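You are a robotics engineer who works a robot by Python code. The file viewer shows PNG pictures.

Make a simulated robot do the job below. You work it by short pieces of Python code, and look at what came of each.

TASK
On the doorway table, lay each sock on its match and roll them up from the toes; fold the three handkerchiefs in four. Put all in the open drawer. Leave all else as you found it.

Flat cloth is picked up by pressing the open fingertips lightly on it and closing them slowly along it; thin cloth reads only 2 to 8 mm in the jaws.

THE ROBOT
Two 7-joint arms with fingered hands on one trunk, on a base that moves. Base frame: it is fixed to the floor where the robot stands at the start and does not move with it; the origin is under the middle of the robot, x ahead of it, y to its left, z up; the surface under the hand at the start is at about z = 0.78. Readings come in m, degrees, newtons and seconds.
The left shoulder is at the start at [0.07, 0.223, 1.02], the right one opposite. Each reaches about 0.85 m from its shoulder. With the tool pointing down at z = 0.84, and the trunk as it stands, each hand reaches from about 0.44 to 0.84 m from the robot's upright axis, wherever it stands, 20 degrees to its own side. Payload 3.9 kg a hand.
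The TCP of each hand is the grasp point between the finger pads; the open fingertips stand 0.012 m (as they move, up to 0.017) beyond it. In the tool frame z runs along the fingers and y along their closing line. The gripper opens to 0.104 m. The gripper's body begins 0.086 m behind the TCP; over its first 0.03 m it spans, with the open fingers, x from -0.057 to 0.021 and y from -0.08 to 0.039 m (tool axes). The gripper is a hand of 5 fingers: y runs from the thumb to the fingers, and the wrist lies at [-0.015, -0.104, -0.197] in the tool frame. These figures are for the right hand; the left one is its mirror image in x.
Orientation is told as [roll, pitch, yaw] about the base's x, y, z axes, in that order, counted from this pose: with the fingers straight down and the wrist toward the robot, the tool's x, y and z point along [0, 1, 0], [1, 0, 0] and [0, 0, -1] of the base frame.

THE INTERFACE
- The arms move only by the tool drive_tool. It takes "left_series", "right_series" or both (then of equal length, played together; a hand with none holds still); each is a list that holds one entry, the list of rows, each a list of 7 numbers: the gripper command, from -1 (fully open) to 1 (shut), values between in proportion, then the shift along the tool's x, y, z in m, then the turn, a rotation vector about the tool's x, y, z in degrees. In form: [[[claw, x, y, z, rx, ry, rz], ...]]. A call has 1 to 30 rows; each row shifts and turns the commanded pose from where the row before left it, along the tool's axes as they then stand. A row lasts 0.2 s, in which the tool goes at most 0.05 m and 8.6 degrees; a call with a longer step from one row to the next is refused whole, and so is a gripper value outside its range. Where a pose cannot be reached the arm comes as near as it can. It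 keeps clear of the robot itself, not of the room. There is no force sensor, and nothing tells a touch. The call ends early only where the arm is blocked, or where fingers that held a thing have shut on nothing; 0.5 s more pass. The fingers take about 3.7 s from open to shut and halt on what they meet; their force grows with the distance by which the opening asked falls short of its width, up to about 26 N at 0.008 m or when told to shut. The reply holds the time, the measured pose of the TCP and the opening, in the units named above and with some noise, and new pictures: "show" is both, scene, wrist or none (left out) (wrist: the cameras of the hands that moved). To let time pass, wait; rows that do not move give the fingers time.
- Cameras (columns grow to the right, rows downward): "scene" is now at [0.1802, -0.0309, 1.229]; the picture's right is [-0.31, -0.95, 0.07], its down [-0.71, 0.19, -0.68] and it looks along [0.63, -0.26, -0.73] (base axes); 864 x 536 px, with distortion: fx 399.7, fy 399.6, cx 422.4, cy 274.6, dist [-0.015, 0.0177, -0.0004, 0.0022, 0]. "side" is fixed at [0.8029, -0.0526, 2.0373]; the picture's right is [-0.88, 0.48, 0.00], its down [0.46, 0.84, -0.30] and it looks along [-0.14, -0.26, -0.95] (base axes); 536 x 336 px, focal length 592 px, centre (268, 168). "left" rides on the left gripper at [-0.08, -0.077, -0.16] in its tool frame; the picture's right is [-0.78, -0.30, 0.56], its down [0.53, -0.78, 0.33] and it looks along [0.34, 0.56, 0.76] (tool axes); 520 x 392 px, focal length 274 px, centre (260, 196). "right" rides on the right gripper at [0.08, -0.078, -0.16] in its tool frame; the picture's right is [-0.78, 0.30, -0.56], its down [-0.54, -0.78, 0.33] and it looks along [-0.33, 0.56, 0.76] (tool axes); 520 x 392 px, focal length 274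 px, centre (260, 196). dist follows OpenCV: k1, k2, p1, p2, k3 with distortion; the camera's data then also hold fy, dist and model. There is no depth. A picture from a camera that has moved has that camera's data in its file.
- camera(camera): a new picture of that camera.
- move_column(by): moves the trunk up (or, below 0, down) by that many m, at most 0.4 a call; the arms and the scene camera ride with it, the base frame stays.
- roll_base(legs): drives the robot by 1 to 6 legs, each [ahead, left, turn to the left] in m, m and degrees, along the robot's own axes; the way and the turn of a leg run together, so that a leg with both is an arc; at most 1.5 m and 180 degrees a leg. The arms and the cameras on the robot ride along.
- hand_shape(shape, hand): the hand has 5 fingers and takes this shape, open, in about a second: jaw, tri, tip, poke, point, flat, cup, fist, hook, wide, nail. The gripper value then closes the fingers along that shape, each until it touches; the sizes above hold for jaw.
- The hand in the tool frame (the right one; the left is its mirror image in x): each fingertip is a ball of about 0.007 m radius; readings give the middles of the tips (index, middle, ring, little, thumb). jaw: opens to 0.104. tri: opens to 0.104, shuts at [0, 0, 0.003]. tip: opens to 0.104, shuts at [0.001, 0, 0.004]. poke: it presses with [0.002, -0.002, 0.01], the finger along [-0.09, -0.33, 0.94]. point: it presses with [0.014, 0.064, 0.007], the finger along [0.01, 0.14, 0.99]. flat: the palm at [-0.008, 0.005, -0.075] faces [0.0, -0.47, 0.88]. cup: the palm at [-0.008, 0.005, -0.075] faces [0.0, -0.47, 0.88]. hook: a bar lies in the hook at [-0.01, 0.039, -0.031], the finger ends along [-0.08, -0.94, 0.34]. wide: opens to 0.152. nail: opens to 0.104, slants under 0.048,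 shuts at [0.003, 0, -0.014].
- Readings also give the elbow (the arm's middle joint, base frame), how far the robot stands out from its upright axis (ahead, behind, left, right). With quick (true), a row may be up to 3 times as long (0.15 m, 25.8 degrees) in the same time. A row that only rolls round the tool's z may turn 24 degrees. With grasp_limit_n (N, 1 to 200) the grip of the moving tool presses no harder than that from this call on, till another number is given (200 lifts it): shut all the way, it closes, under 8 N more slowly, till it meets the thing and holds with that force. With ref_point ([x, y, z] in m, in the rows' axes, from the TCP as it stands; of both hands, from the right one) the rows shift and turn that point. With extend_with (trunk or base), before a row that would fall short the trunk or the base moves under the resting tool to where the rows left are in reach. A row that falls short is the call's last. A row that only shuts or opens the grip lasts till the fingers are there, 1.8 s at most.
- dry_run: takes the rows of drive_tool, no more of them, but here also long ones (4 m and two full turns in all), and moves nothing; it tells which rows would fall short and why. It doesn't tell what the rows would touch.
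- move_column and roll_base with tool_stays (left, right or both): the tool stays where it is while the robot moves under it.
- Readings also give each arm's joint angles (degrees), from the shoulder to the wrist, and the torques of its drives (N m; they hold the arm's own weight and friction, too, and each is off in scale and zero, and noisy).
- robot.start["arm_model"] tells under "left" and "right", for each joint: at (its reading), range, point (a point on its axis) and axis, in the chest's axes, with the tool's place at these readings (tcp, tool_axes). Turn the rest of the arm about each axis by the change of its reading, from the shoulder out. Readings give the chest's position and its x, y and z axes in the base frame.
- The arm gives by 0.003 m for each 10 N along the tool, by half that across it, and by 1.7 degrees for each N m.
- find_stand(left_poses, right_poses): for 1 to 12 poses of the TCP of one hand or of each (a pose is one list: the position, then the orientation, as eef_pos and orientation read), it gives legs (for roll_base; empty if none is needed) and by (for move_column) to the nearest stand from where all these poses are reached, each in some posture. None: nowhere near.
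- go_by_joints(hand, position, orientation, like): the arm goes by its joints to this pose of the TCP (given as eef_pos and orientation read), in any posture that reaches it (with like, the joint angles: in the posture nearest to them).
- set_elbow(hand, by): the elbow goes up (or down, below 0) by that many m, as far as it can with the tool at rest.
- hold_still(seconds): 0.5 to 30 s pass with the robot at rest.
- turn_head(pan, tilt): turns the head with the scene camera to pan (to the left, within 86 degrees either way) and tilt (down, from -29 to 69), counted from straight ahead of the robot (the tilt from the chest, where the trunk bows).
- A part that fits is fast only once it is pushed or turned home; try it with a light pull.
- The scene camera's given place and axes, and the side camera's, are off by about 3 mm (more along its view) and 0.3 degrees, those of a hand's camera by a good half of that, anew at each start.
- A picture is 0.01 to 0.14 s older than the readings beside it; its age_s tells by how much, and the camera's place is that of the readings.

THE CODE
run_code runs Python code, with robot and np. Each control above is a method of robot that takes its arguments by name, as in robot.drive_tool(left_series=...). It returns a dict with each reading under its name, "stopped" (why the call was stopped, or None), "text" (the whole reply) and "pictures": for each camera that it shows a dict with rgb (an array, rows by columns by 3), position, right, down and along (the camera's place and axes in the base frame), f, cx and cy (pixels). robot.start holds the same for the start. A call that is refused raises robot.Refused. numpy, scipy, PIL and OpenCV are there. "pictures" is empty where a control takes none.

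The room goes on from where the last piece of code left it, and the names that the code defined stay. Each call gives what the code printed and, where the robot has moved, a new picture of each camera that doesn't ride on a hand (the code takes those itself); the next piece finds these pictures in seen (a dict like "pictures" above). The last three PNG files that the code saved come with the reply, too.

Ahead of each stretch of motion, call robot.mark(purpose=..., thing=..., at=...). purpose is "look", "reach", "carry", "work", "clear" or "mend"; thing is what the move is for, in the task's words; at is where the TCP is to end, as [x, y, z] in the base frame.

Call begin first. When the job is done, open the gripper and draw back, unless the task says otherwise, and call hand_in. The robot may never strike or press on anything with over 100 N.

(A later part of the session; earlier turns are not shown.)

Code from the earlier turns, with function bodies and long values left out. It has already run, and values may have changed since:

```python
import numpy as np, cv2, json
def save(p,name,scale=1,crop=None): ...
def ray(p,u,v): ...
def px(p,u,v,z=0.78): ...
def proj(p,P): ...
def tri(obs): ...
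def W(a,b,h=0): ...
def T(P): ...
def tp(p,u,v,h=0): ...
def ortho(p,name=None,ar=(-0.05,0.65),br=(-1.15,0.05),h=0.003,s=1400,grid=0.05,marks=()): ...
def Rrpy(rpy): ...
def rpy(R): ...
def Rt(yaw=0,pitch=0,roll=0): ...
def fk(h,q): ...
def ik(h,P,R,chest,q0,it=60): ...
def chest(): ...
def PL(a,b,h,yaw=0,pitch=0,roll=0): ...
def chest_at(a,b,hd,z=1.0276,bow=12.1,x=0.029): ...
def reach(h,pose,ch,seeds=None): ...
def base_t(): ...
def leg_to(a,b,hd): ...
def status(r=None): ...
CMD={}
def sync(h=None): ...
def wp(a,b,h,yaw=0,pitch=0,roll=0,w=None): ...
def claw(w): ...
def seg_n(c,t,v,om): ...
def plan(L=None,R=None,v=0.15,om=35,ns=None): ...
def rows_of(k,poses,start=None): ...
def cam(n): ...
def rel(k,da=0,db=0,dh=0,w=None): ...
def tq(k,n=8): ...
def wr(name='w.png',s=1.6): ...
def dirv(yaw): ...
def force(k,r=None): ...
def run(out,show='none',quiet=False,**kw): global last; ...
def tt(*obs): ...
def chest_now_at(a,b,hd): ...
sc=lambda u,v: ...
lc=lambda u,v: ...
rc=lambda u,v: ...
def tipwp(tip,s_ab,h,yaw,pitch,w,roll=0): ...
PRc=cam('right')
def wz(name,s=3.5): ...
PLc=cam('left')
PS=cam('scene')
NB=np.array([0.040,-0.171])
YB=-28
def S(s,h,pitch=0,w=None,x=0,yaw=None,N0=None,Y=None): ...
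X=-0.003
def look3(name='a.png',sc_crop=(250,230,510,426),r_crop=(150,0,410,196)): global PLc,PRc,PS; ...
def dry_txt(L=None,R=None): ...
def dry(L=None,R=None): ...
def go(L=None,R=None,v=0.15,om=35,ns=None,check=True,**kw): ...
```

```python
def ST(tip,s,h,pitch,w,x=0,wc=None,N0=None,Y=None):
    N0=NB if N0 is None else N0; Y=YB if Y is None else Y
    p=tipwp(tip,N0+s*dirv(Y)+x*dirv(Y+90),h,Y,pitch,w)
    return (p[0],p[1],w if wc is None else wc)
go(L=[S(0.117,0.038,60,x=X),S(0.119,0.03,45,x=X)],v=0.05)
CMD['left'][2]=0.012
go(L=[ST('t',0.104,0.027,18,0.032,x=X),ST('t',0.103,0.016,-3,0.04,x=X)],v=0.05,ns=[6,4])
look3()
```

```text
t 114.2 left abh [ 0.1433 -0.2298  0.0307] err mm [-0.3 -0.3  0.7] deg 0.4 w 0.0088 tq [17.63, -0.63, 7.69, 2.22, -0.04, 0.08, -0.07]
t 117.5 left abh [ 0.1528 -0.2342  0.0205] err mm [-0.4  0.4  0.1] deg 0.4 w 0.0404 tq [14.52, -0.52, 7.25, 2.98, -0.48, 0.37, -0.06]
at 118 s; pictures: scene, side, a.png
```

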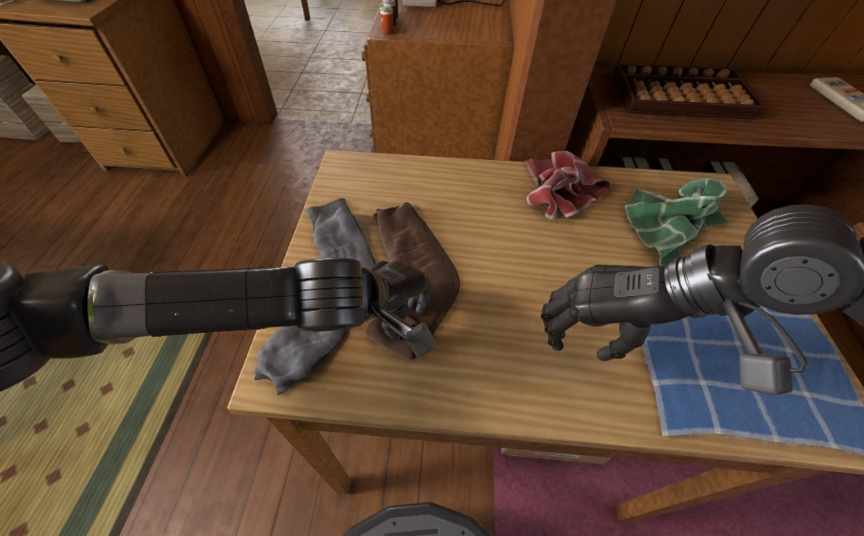

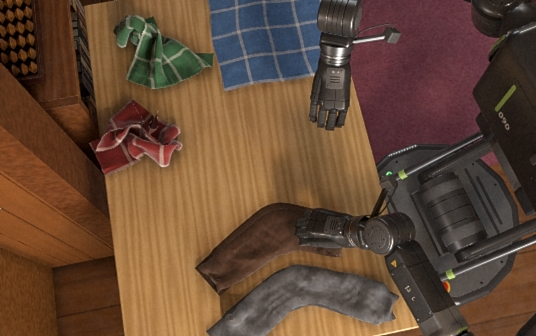

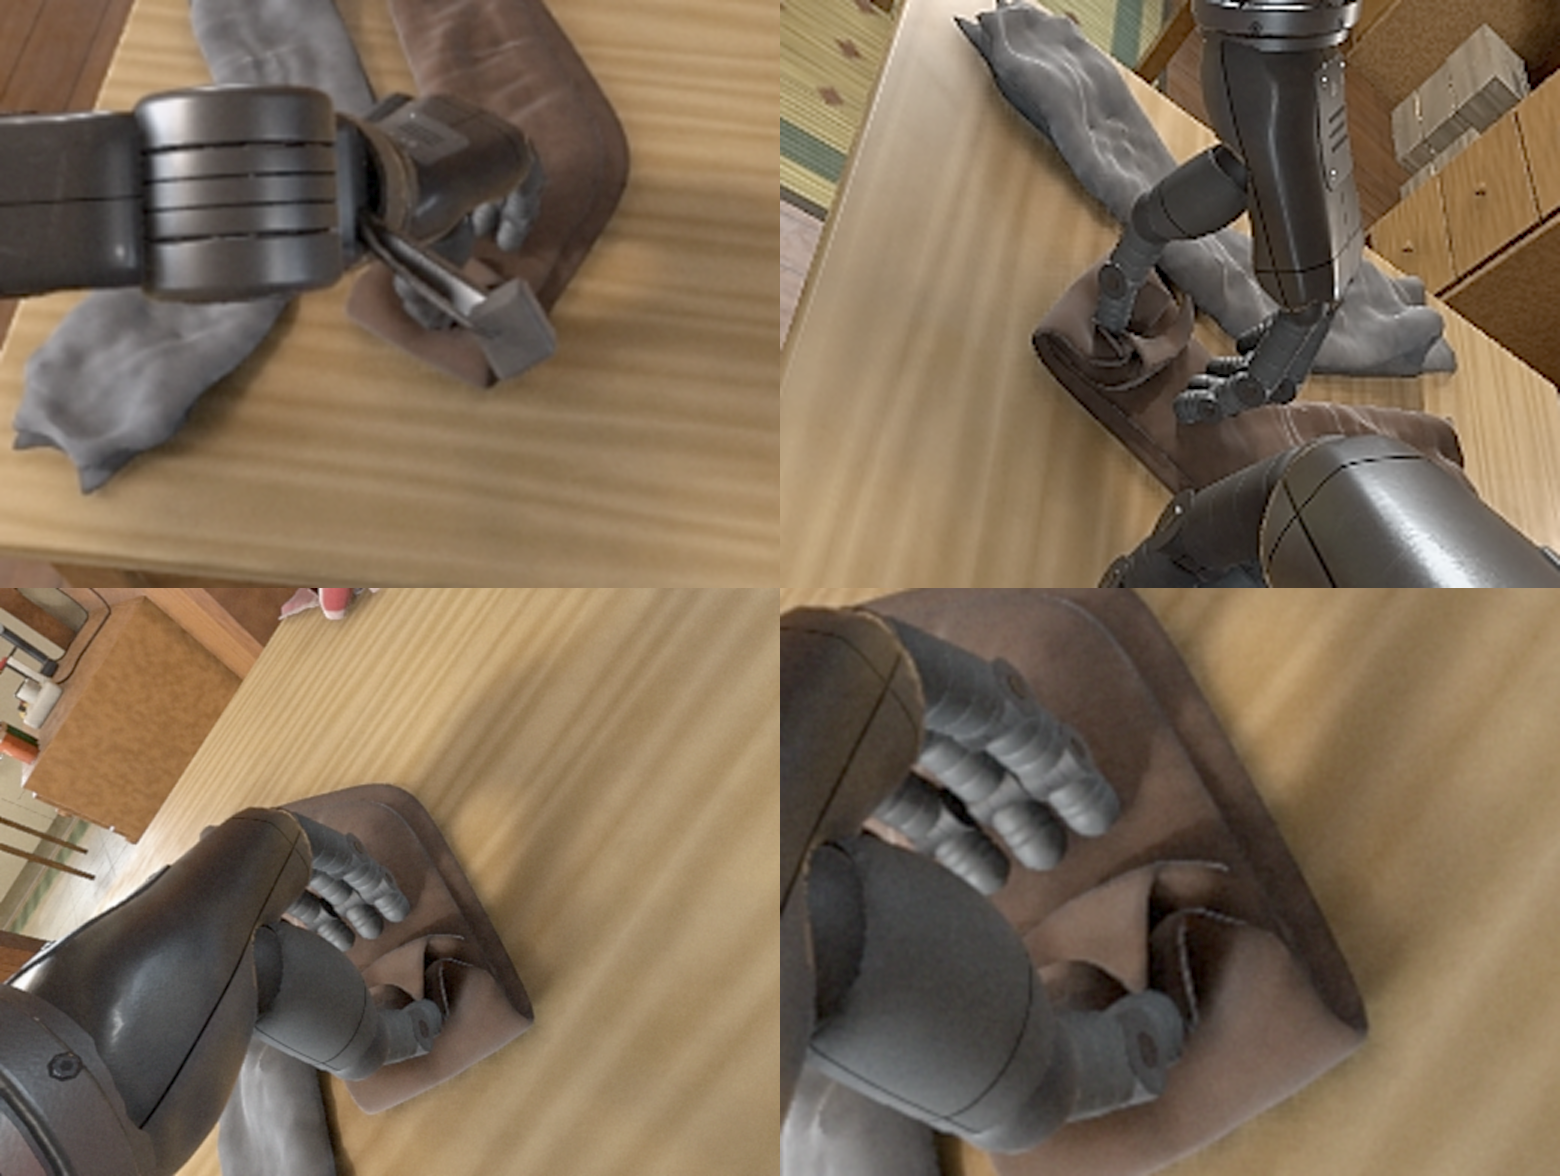

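```python
status()
def SX(P,N0=None,Y=None):
    N0=NB if N0 is None else N0; Y=YB if Y is None else Y
    q=np.array(P[:2])-N0; return np.round([q@dirv(Y),q@dirv(Y+90),P[2]],4)
# coordinates in the look3 mosaic
def mS(u,v,c=(250,230,510,426)): return (PS,c[0]+u/780*(c[2]-c[0]),c[1]+v/588*(c[3]-c[1]))
def mR(u,v,c=(150,0,410,196)): return (PRc,c[0]+(u-780)/780*(c[2]-c[0]),c[1]+v/588*(c[3]-c[1]))
def mL(u,v):
    if u<780: return (PLc,u/1.5,(v-588)/1.5)
    return (PLc,160+(u-780)/3,140+(v-588)/3)
def ts(*obs):
    X_,e=tri(obs); print('s,x,h',SX(T(X_)),np.round(np.array(e)*1000,1))
ts(mR(1033,343),mL(1366,1030)); ts(mR(1120,385),mL(1228,866))
for uv in [(1150,862),(1080,895)]: print(SX(tp(*mL(*uv),h=0.025)))
for uv in [(533,1020),(370,1113)]: print(SX(tp(*mL(*uv),h=0.025)))
look3()
```

```text
t 117.5 stopped None
left abh [ 0.1528 -0.2342  0.0205] rpy [  0.1  -2.7 -28.2] w 0.0404 q [75.2, 28.6, -94.9, 112.7, 35.5, -59.5, 58.9] tq [14.52, -0.52, 7.25, 2.98, -0.48, 0.37, -0.06]
right abh [ 0.0802 -0.4599  0.1097] rpy [-0.1 -0.2 74.7] w 0.0396 q [74.2, 84.1, -79.1, 134.2, 93.8, -49.3, -19.4] tq [6.22, 2.53, 6.14, 0.66, 0.29, 0.7, 0.09]
s,x,h [ 0.0849 -0.0431  0.0038] [0.8 0.8]
s,x,h [ 0.1254 -0.0346  0.0166] [1.3 1.3]
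[ 0.1305 -0.0217  0.025 ]
[ 0.1327 -0.0024  0.025 ]
[ 0.0789 -0.0482  0.025 ]
[0.0738 0.029  0.025 ]
at 118 s; pictures: a.png
```

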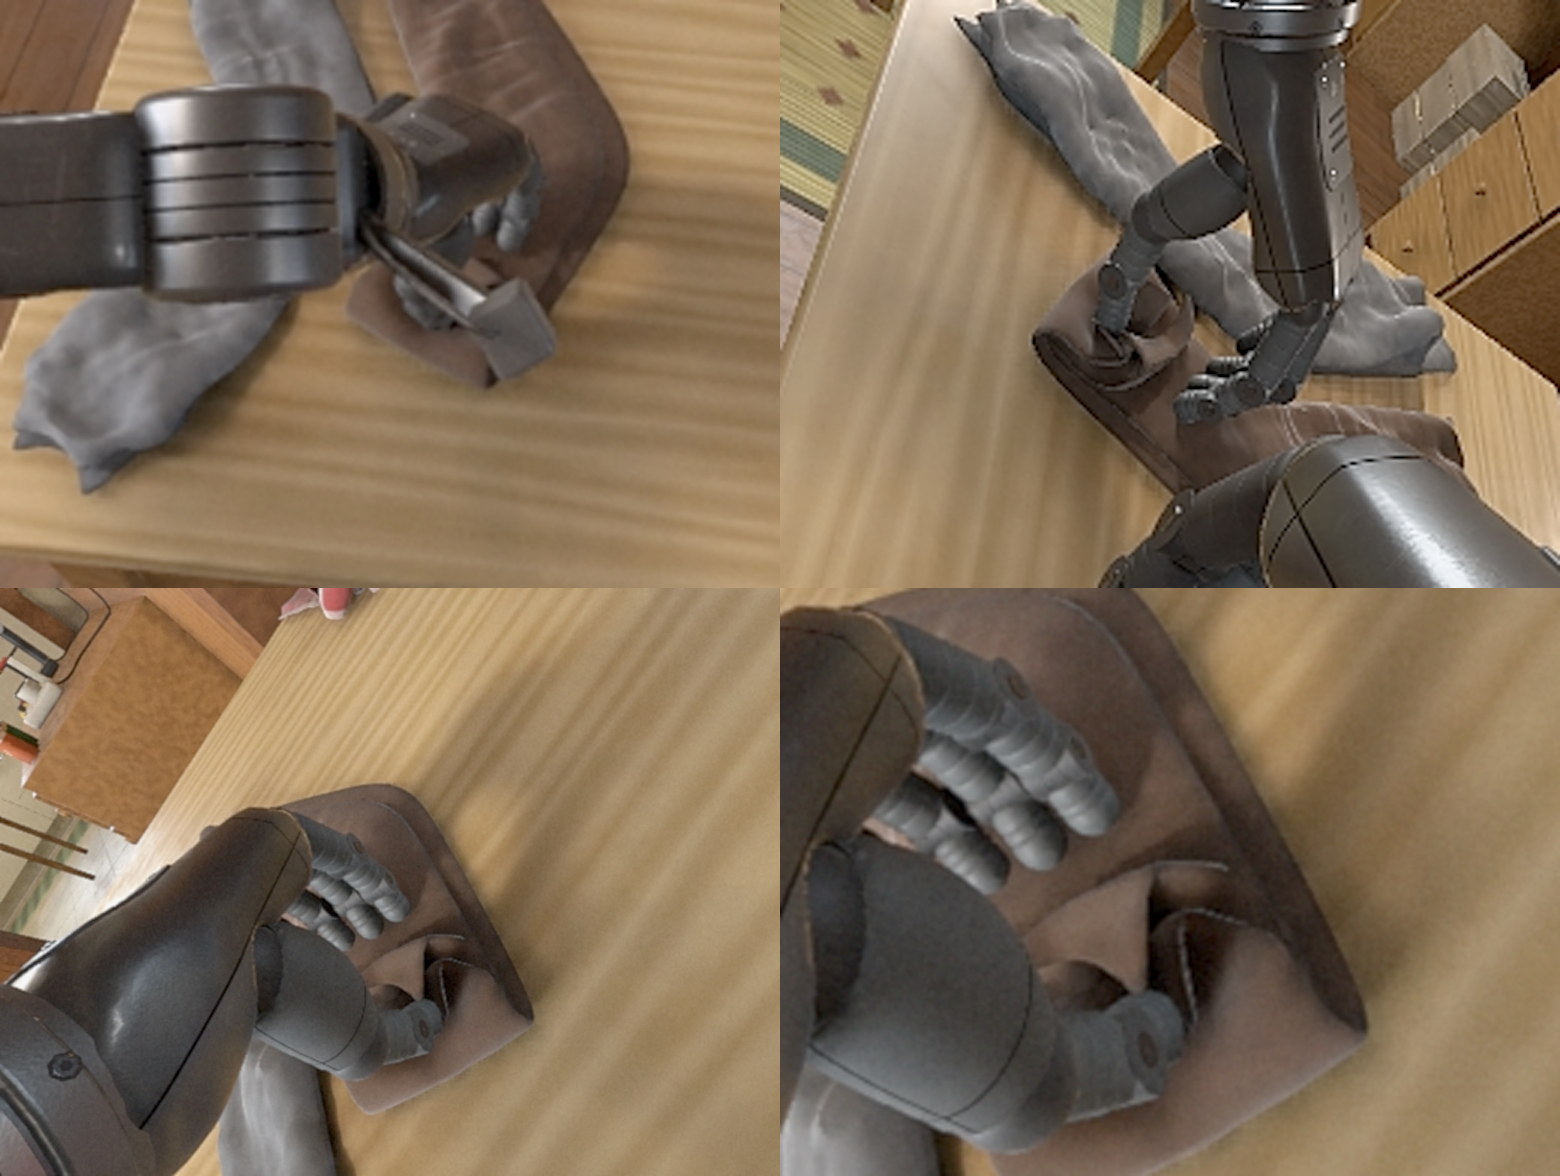

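```python
go(L=[S(0.128,0.05,0,0.046,x=X),S(0.108,0.062,0,0.074,x=-0.006)],v=0.07)
look3()
```

```text
t 120.3 left abh [ 0.1318 -0.2262  0.0623] err mm [-0.7  0.8  0.3] deg 0.2 w 0.0744 tq [15.17, 0.36, 8.2, 2.98, -0.63, 0.44, 0.0]
at 120 s; pictures: scene, side, a.png
```

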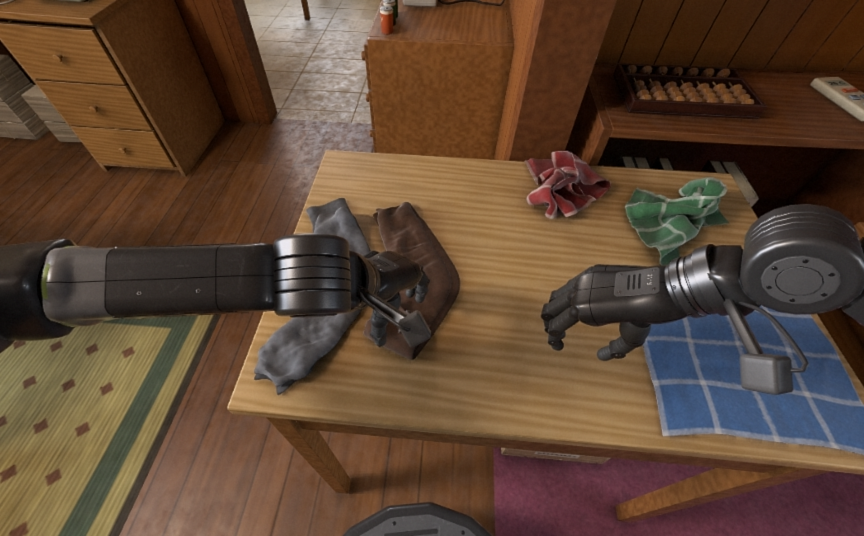

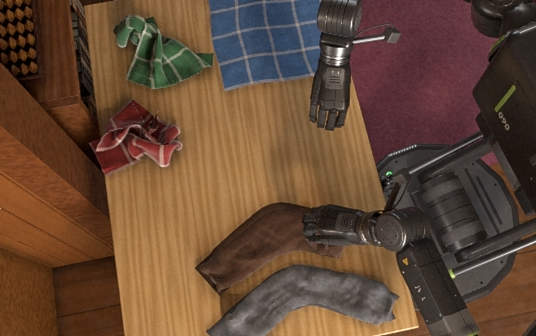

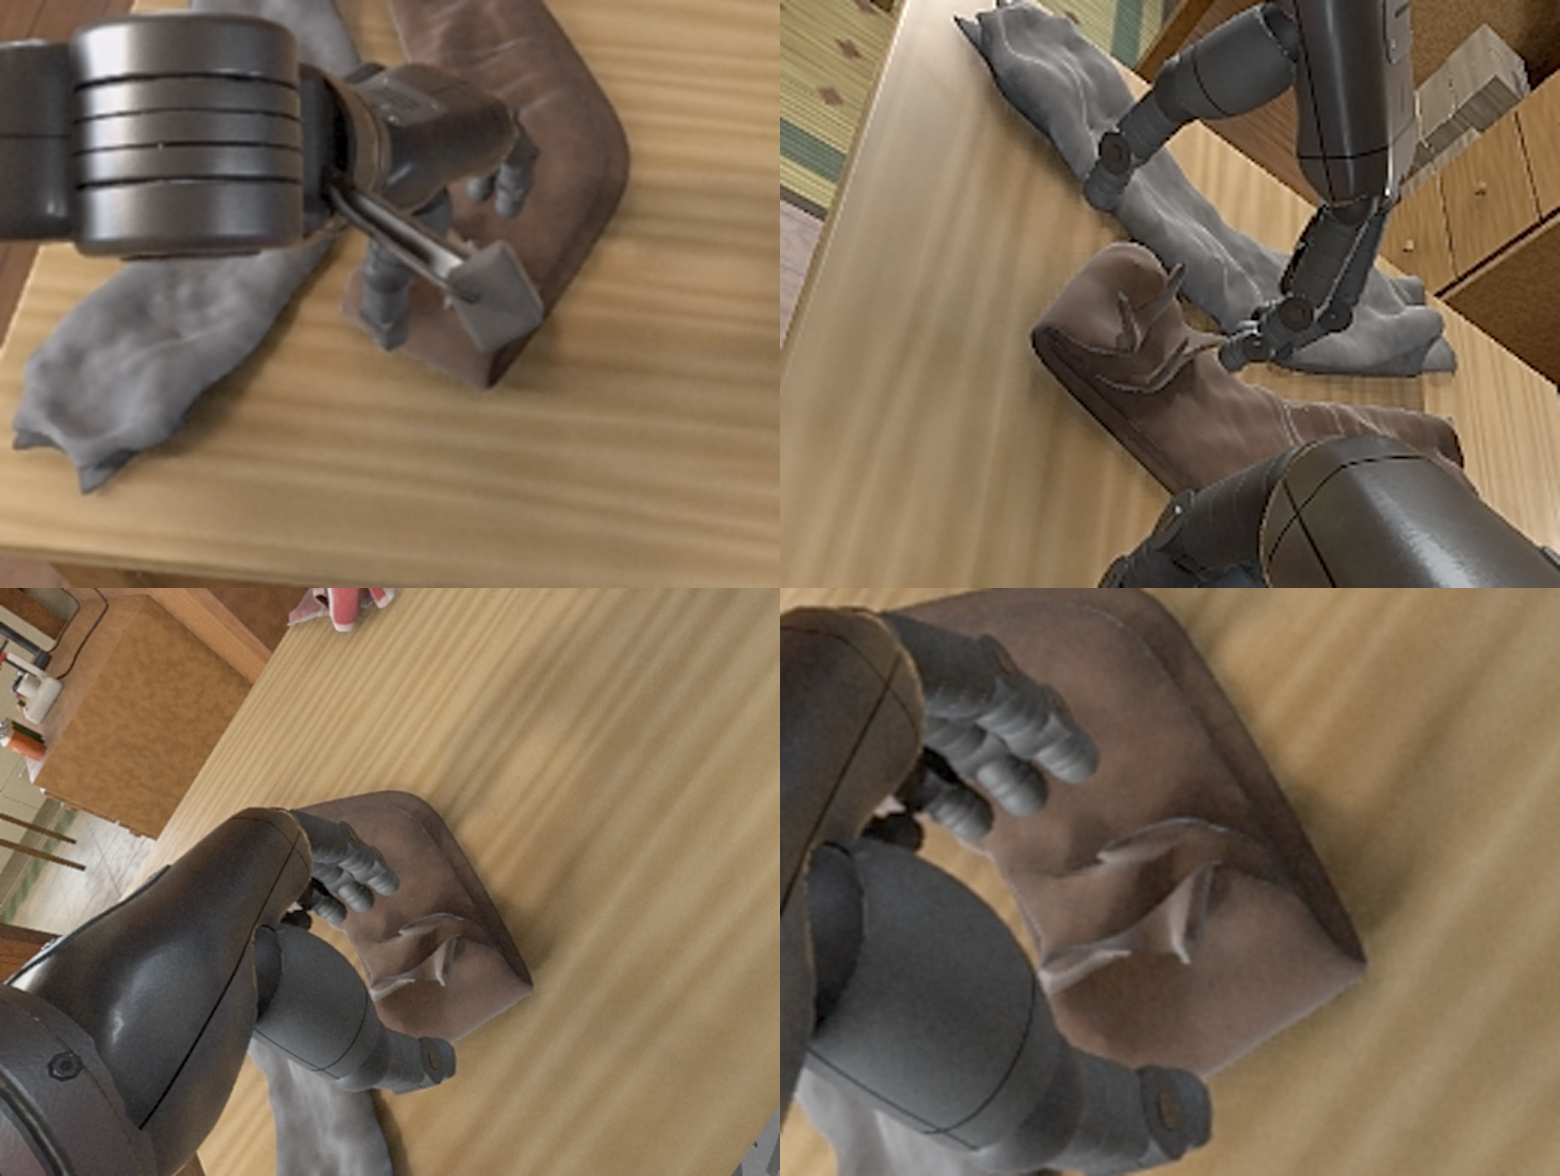

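```python
X2=-0.009
go(L=[ST('f',0.098,0.05,-10,0.066,x=X2),ST('f',0.104,0.032,-14,0.062,x=X2),ST('f',0.126,0.021,-10,0.058,x=X2)],v=[0.08,0.06,0.04])
look3('a.png')
go(L=[ST('f',0.126,0.02,-17,0.03,x=X2,wc=0.034),ST('f',0.126,0.02,-24,0.016,x=X2,wc=0.0),None],ns=[6,6,2],grasp_limit_n=7)
look3('b.png')
```

```text
t 122.6 left abh [ 0.1149 -0.2211  0.0188] err mm [-0.2  0.1  0.3] deg 0.2 w 0.0576 tq [13.28, 0.15, 6.85, 3.82, -0.65, 0.35, -0.06]
t 126.5 left abh [ 0.1326 -0.23    0.0173] err mm [-1.   1.  -0.1] deg 0.3 w 0.014 tq [12.57, 0.7, 7.08, 4.9, -0.86, 0.36, -0.04]
at 127 s; pictures: scene, side, a.png, b.png
```

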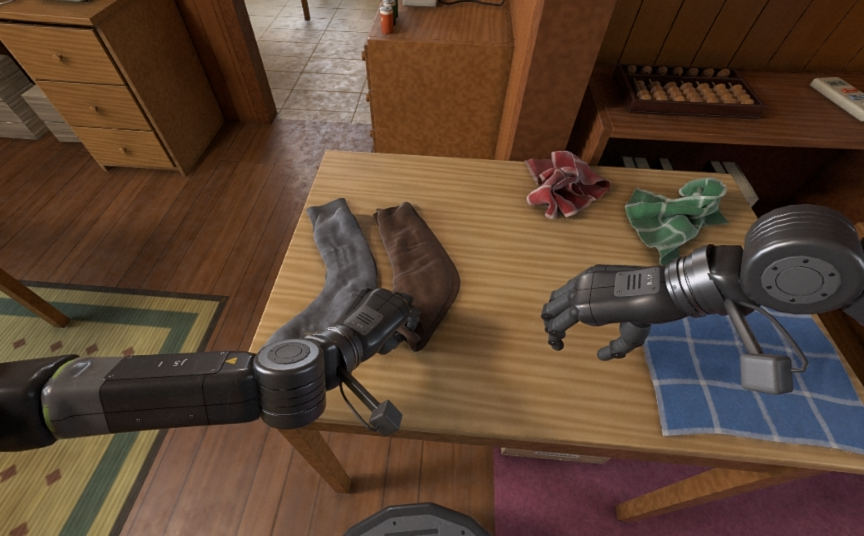

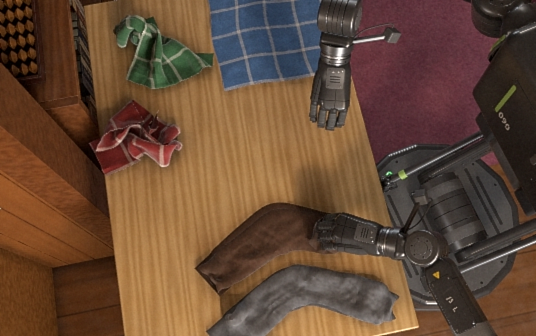

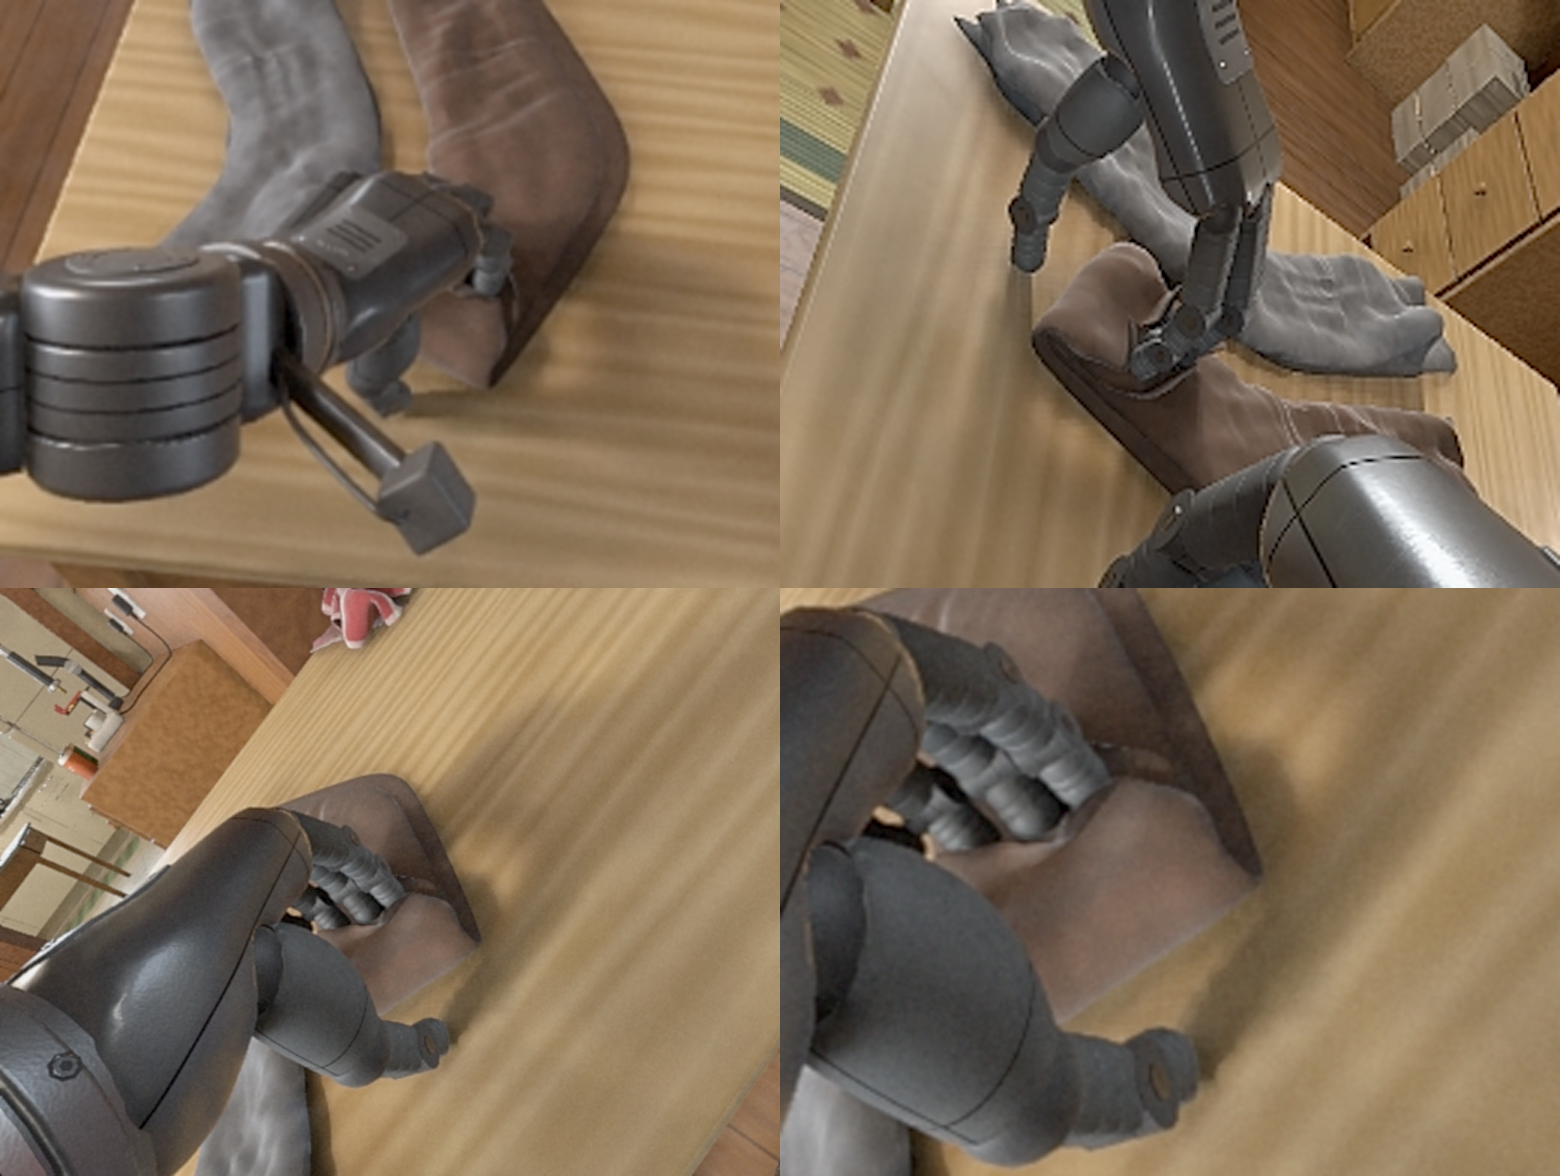

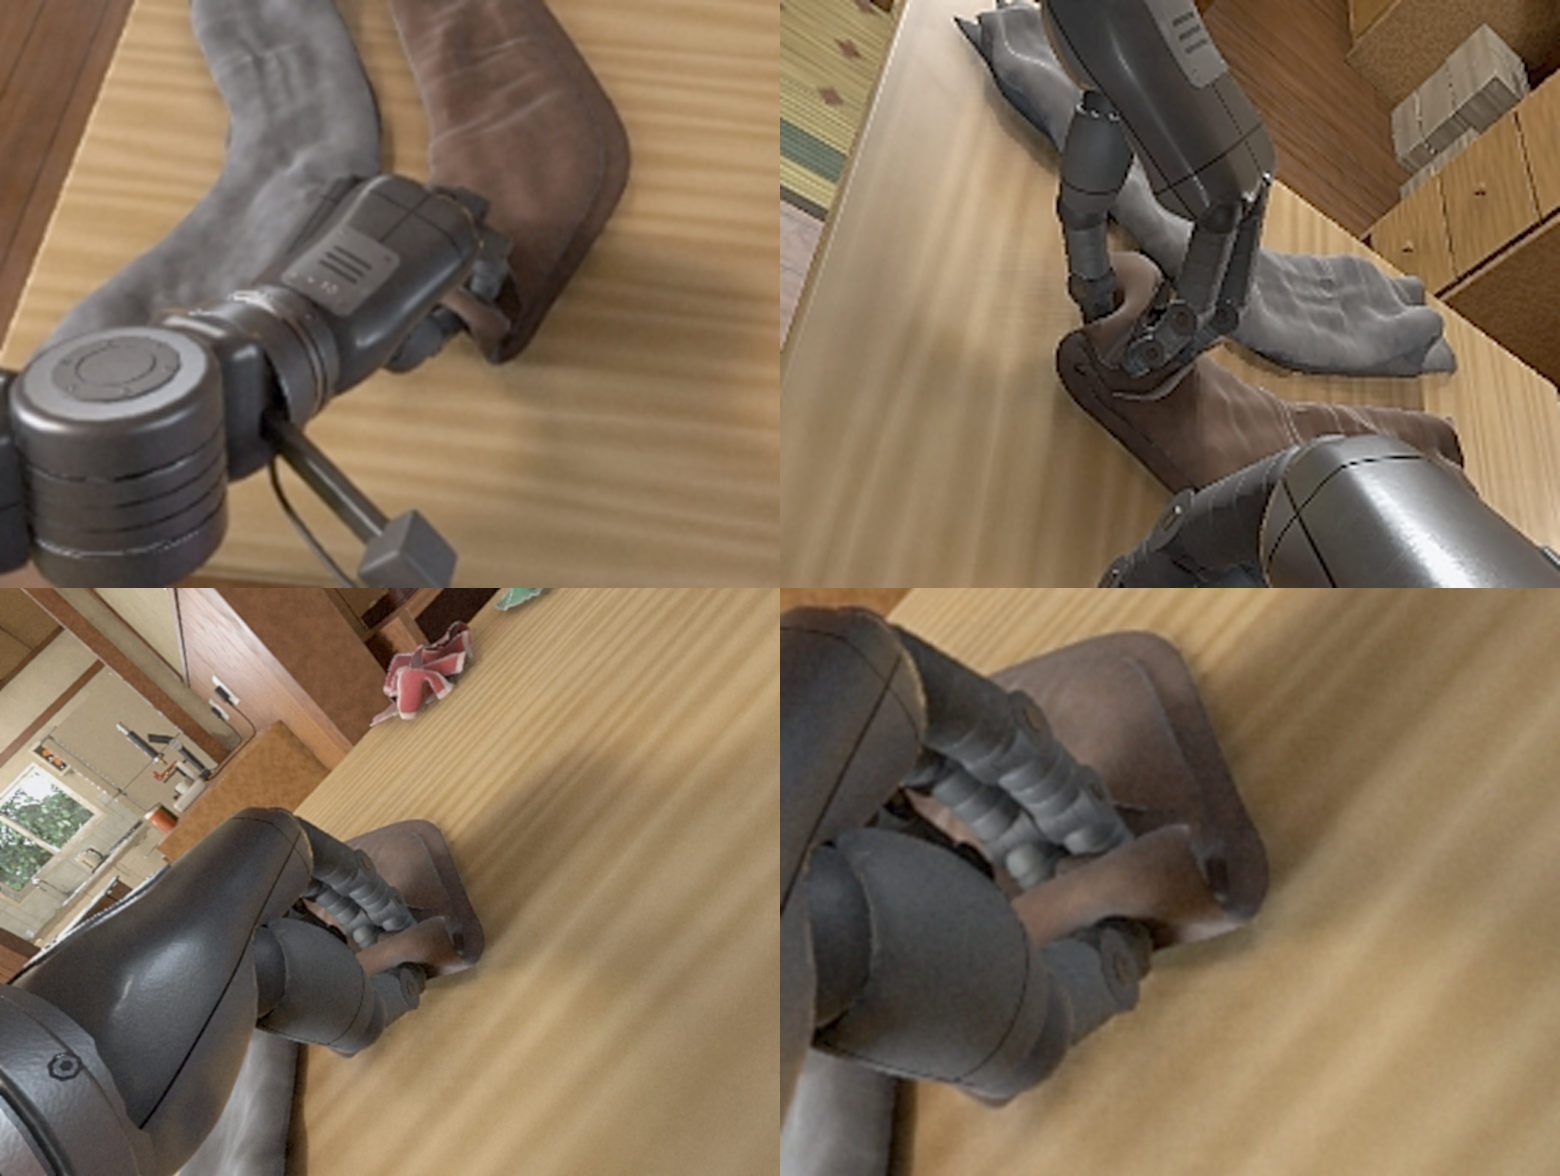

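```python
Lw=[S(0.111,0.032,-4,x=X2),S(0.113,0.044,20,x=X2),S(0.122,0.047,46,x=X2),S(0.14,0.04,56,x=X2),S(0.158,0.034,54,x=X2)]
go(L=Lw,v=0.06)
look3('a.png')
```

```text
t 130.9 left abh [ 0.1754 -0.2529  0.0336] err mm [ 0.1  0.2 -0.4] deg 0.4 w 0.0136 tq [18.6, -1.07, 5.35, 1.82, -0.06, -0.1, 0.02]
at 131 s; pictures: scene, side, a.png
```

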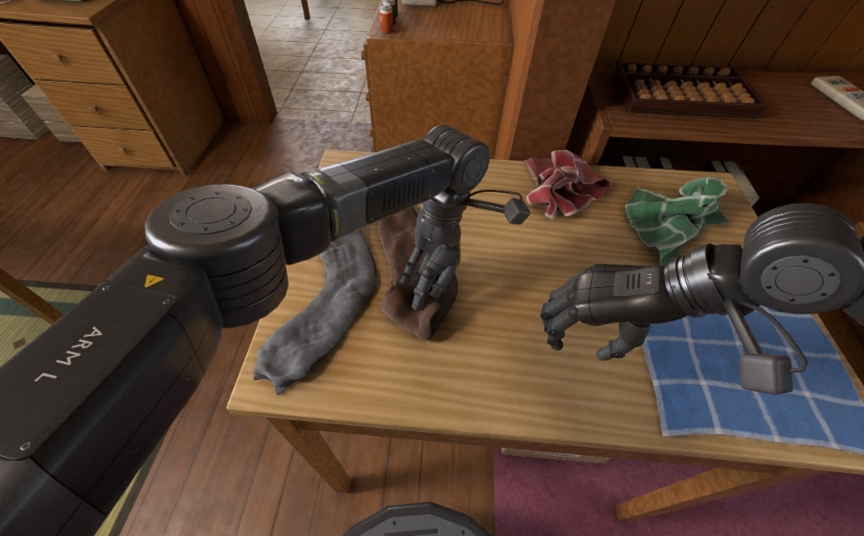

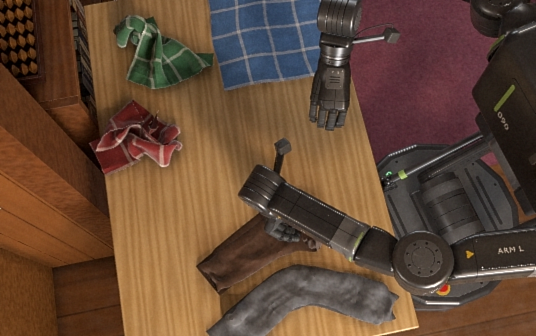

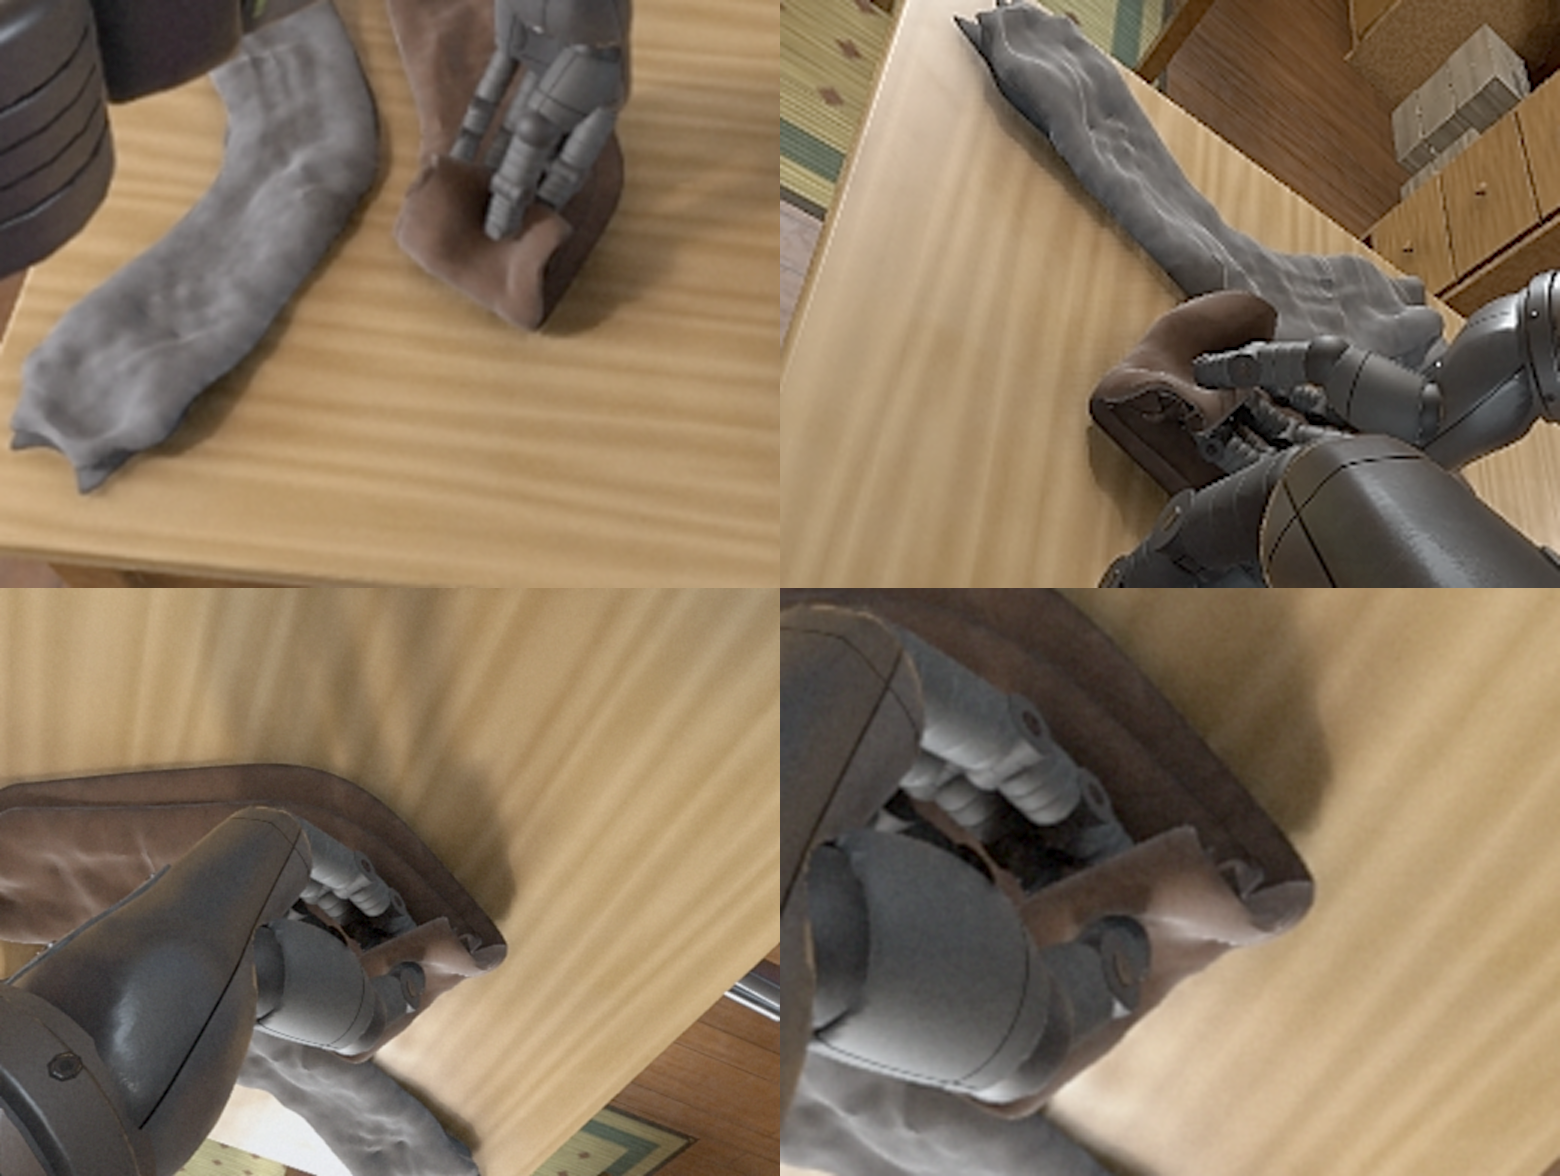

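```python
go(L=[S(0.161,0.03,43,x=X2)],v=0.05)
CMD['left'][2]=0.016
go(L=[ST('t',0.149,0.03,18,0.036,x=X2),ST('t',0.15,0.021,-2,0.046,x=X2),S(0.172,0.058,0,0.056,x=X2),S(0.152,0.072,0,0.08,x=X2)],v=[0.05,0.05,0.08,0.08],ns=[6,4,0,0])
look3('a.png')
save(PLc,'b.png',4,crop=(180,120,420,360))
```

```text
t 131.7 left abh [ 0.1782 -0.2544  0.0295] err mm [ 0.3  0.2 -0.5] deg 0.4 w 0.0136 tq [18.08, -1.71, 6.82, 1.7, 0.06, -0.05, -0.06]
t 135.8 left abh [ 0.1699 -0.2498  0.0721] err mm [-0.1  0.5  0.1] deg 0.3 w 0.0796 tq [16.38, -0.31, 8.36, 2.36, -0.58, 0.52, -0.06]
at 136 s; pictures: scene, side, a.png, b.png
```

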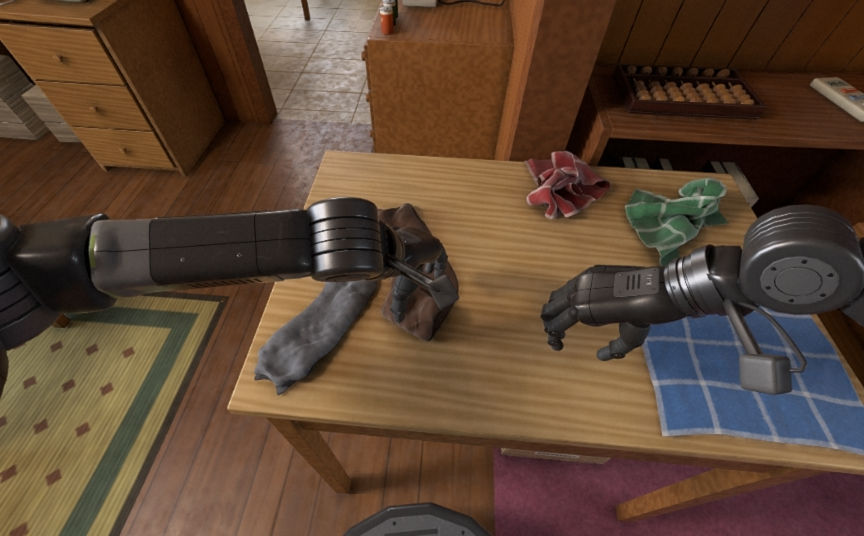

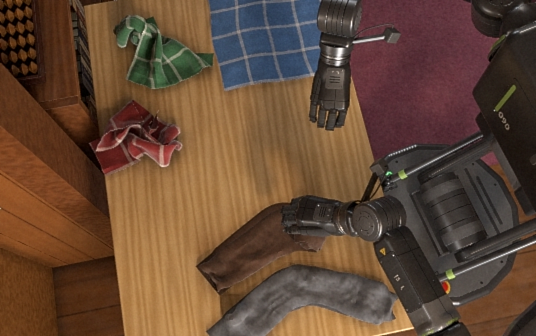

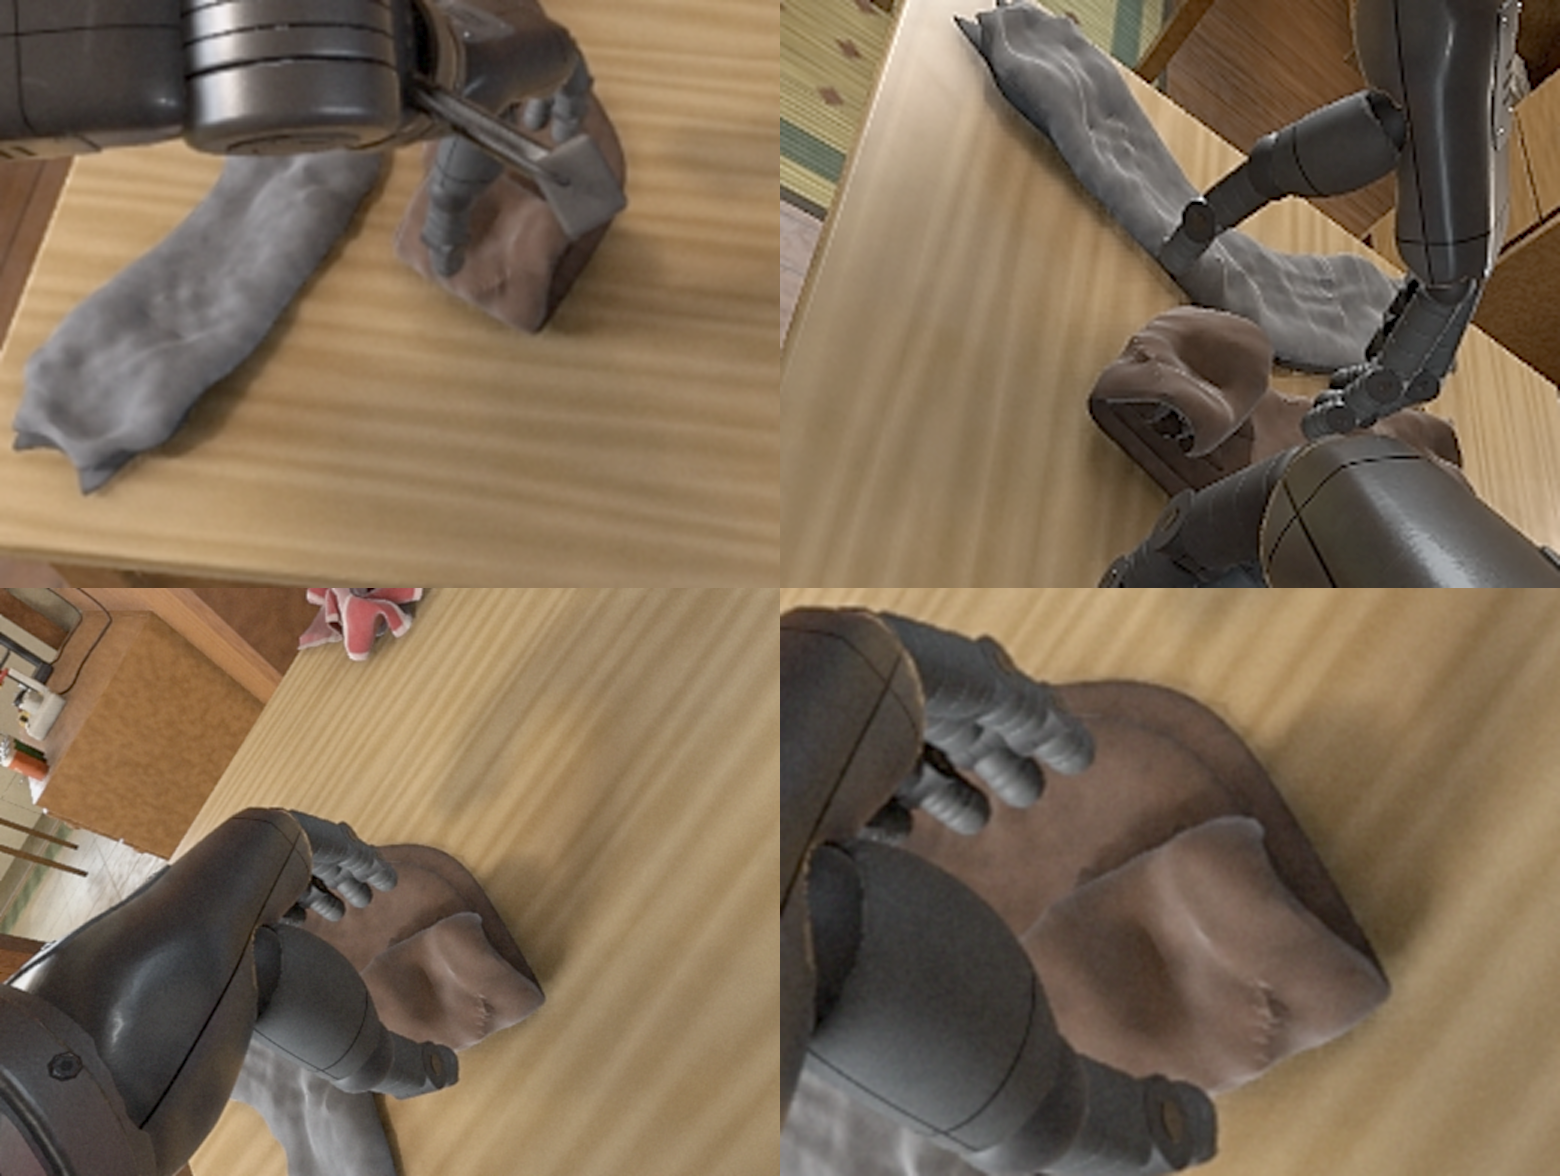

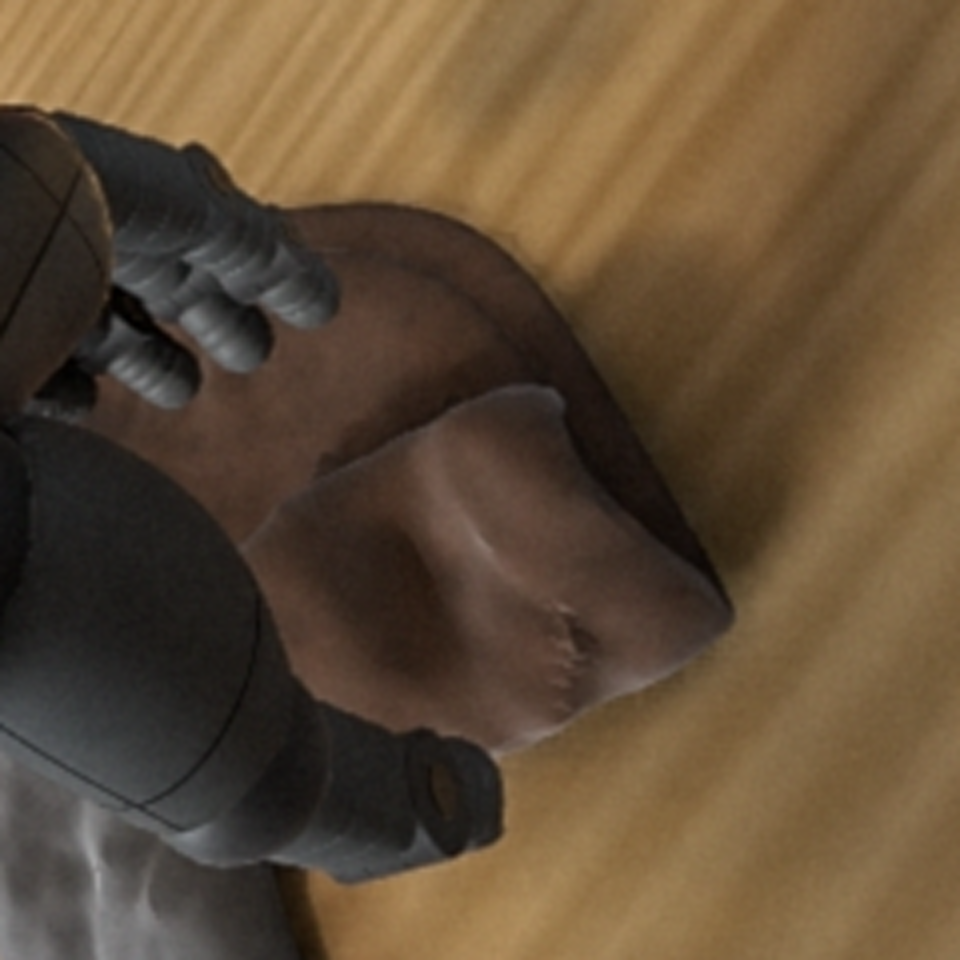

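```python
ts(mR(1090,405),mL(1390,992)); ts(mR(1205,455),mL(1258,822))
for uv in [(1150,850),(1040,920)]: print(SX(tp(*mL(*uv),h=0.04)))
X3=-0.011
go(L=[ST('f',0.172,0.055,-12,0.066,x=X3),ST('f',0.174,0.036,-16,0.062,x=X3),ST('f',0.177,0.0235,-12,0.06,x=X3)],R=[wp(0.11,-0.50,0.11,80),wp(0.12,-0.53,0.11,82),None],v=[0.08,0.06,0.04])
go(L=[ST('f',0.177,0.023,-19,0.034,x=X3,wc=0.038),ST('f',0.177,0.023,-24,0.024,x=X3,wc=0.0),None],ns=[6,6,2],grasp_limit_n=5)
look3('b.png',r_crop=(150,0,410,196))
```

```text
s,x,h [ 0.1223 -0.0475  0.0071] [1.3 1.3]
s,x,h [ 0.1727 -0.042   0.031 ] [2.8 2.8]
[ 0.1752 -0.0142  0.04  ]
[0.1748 0.0263 0.04  ]
t 138.2 left abh [ 0.1578 -0.2456  0.0202] err mm [-0.7  0.8  0.7] deg 0.2 w 0.0608 tq [14.17, 0.11, 7.21, 3.92, -0.62, 0.28, -0.05]
t 138.2 right abh [ 0.1199 -0.5299  0.1098] err mm [-0.1  0.1 -0.2] deg 0.3 w 0.0396 tq [6.42, 3.28, 6.98, 0.58, 0.54, 0.51, 0.15]
t 141.4 left abh [ 0.1739 -0.2545  0.0195] err mm [-0.6  0.4  0.8] deg 0.3 w 0.0192 tq [13.91, 0.08, 7.42, 4.69, -0.84, 0.43, -0.01]
at 141 s; pictures: scene, side, b.png
```

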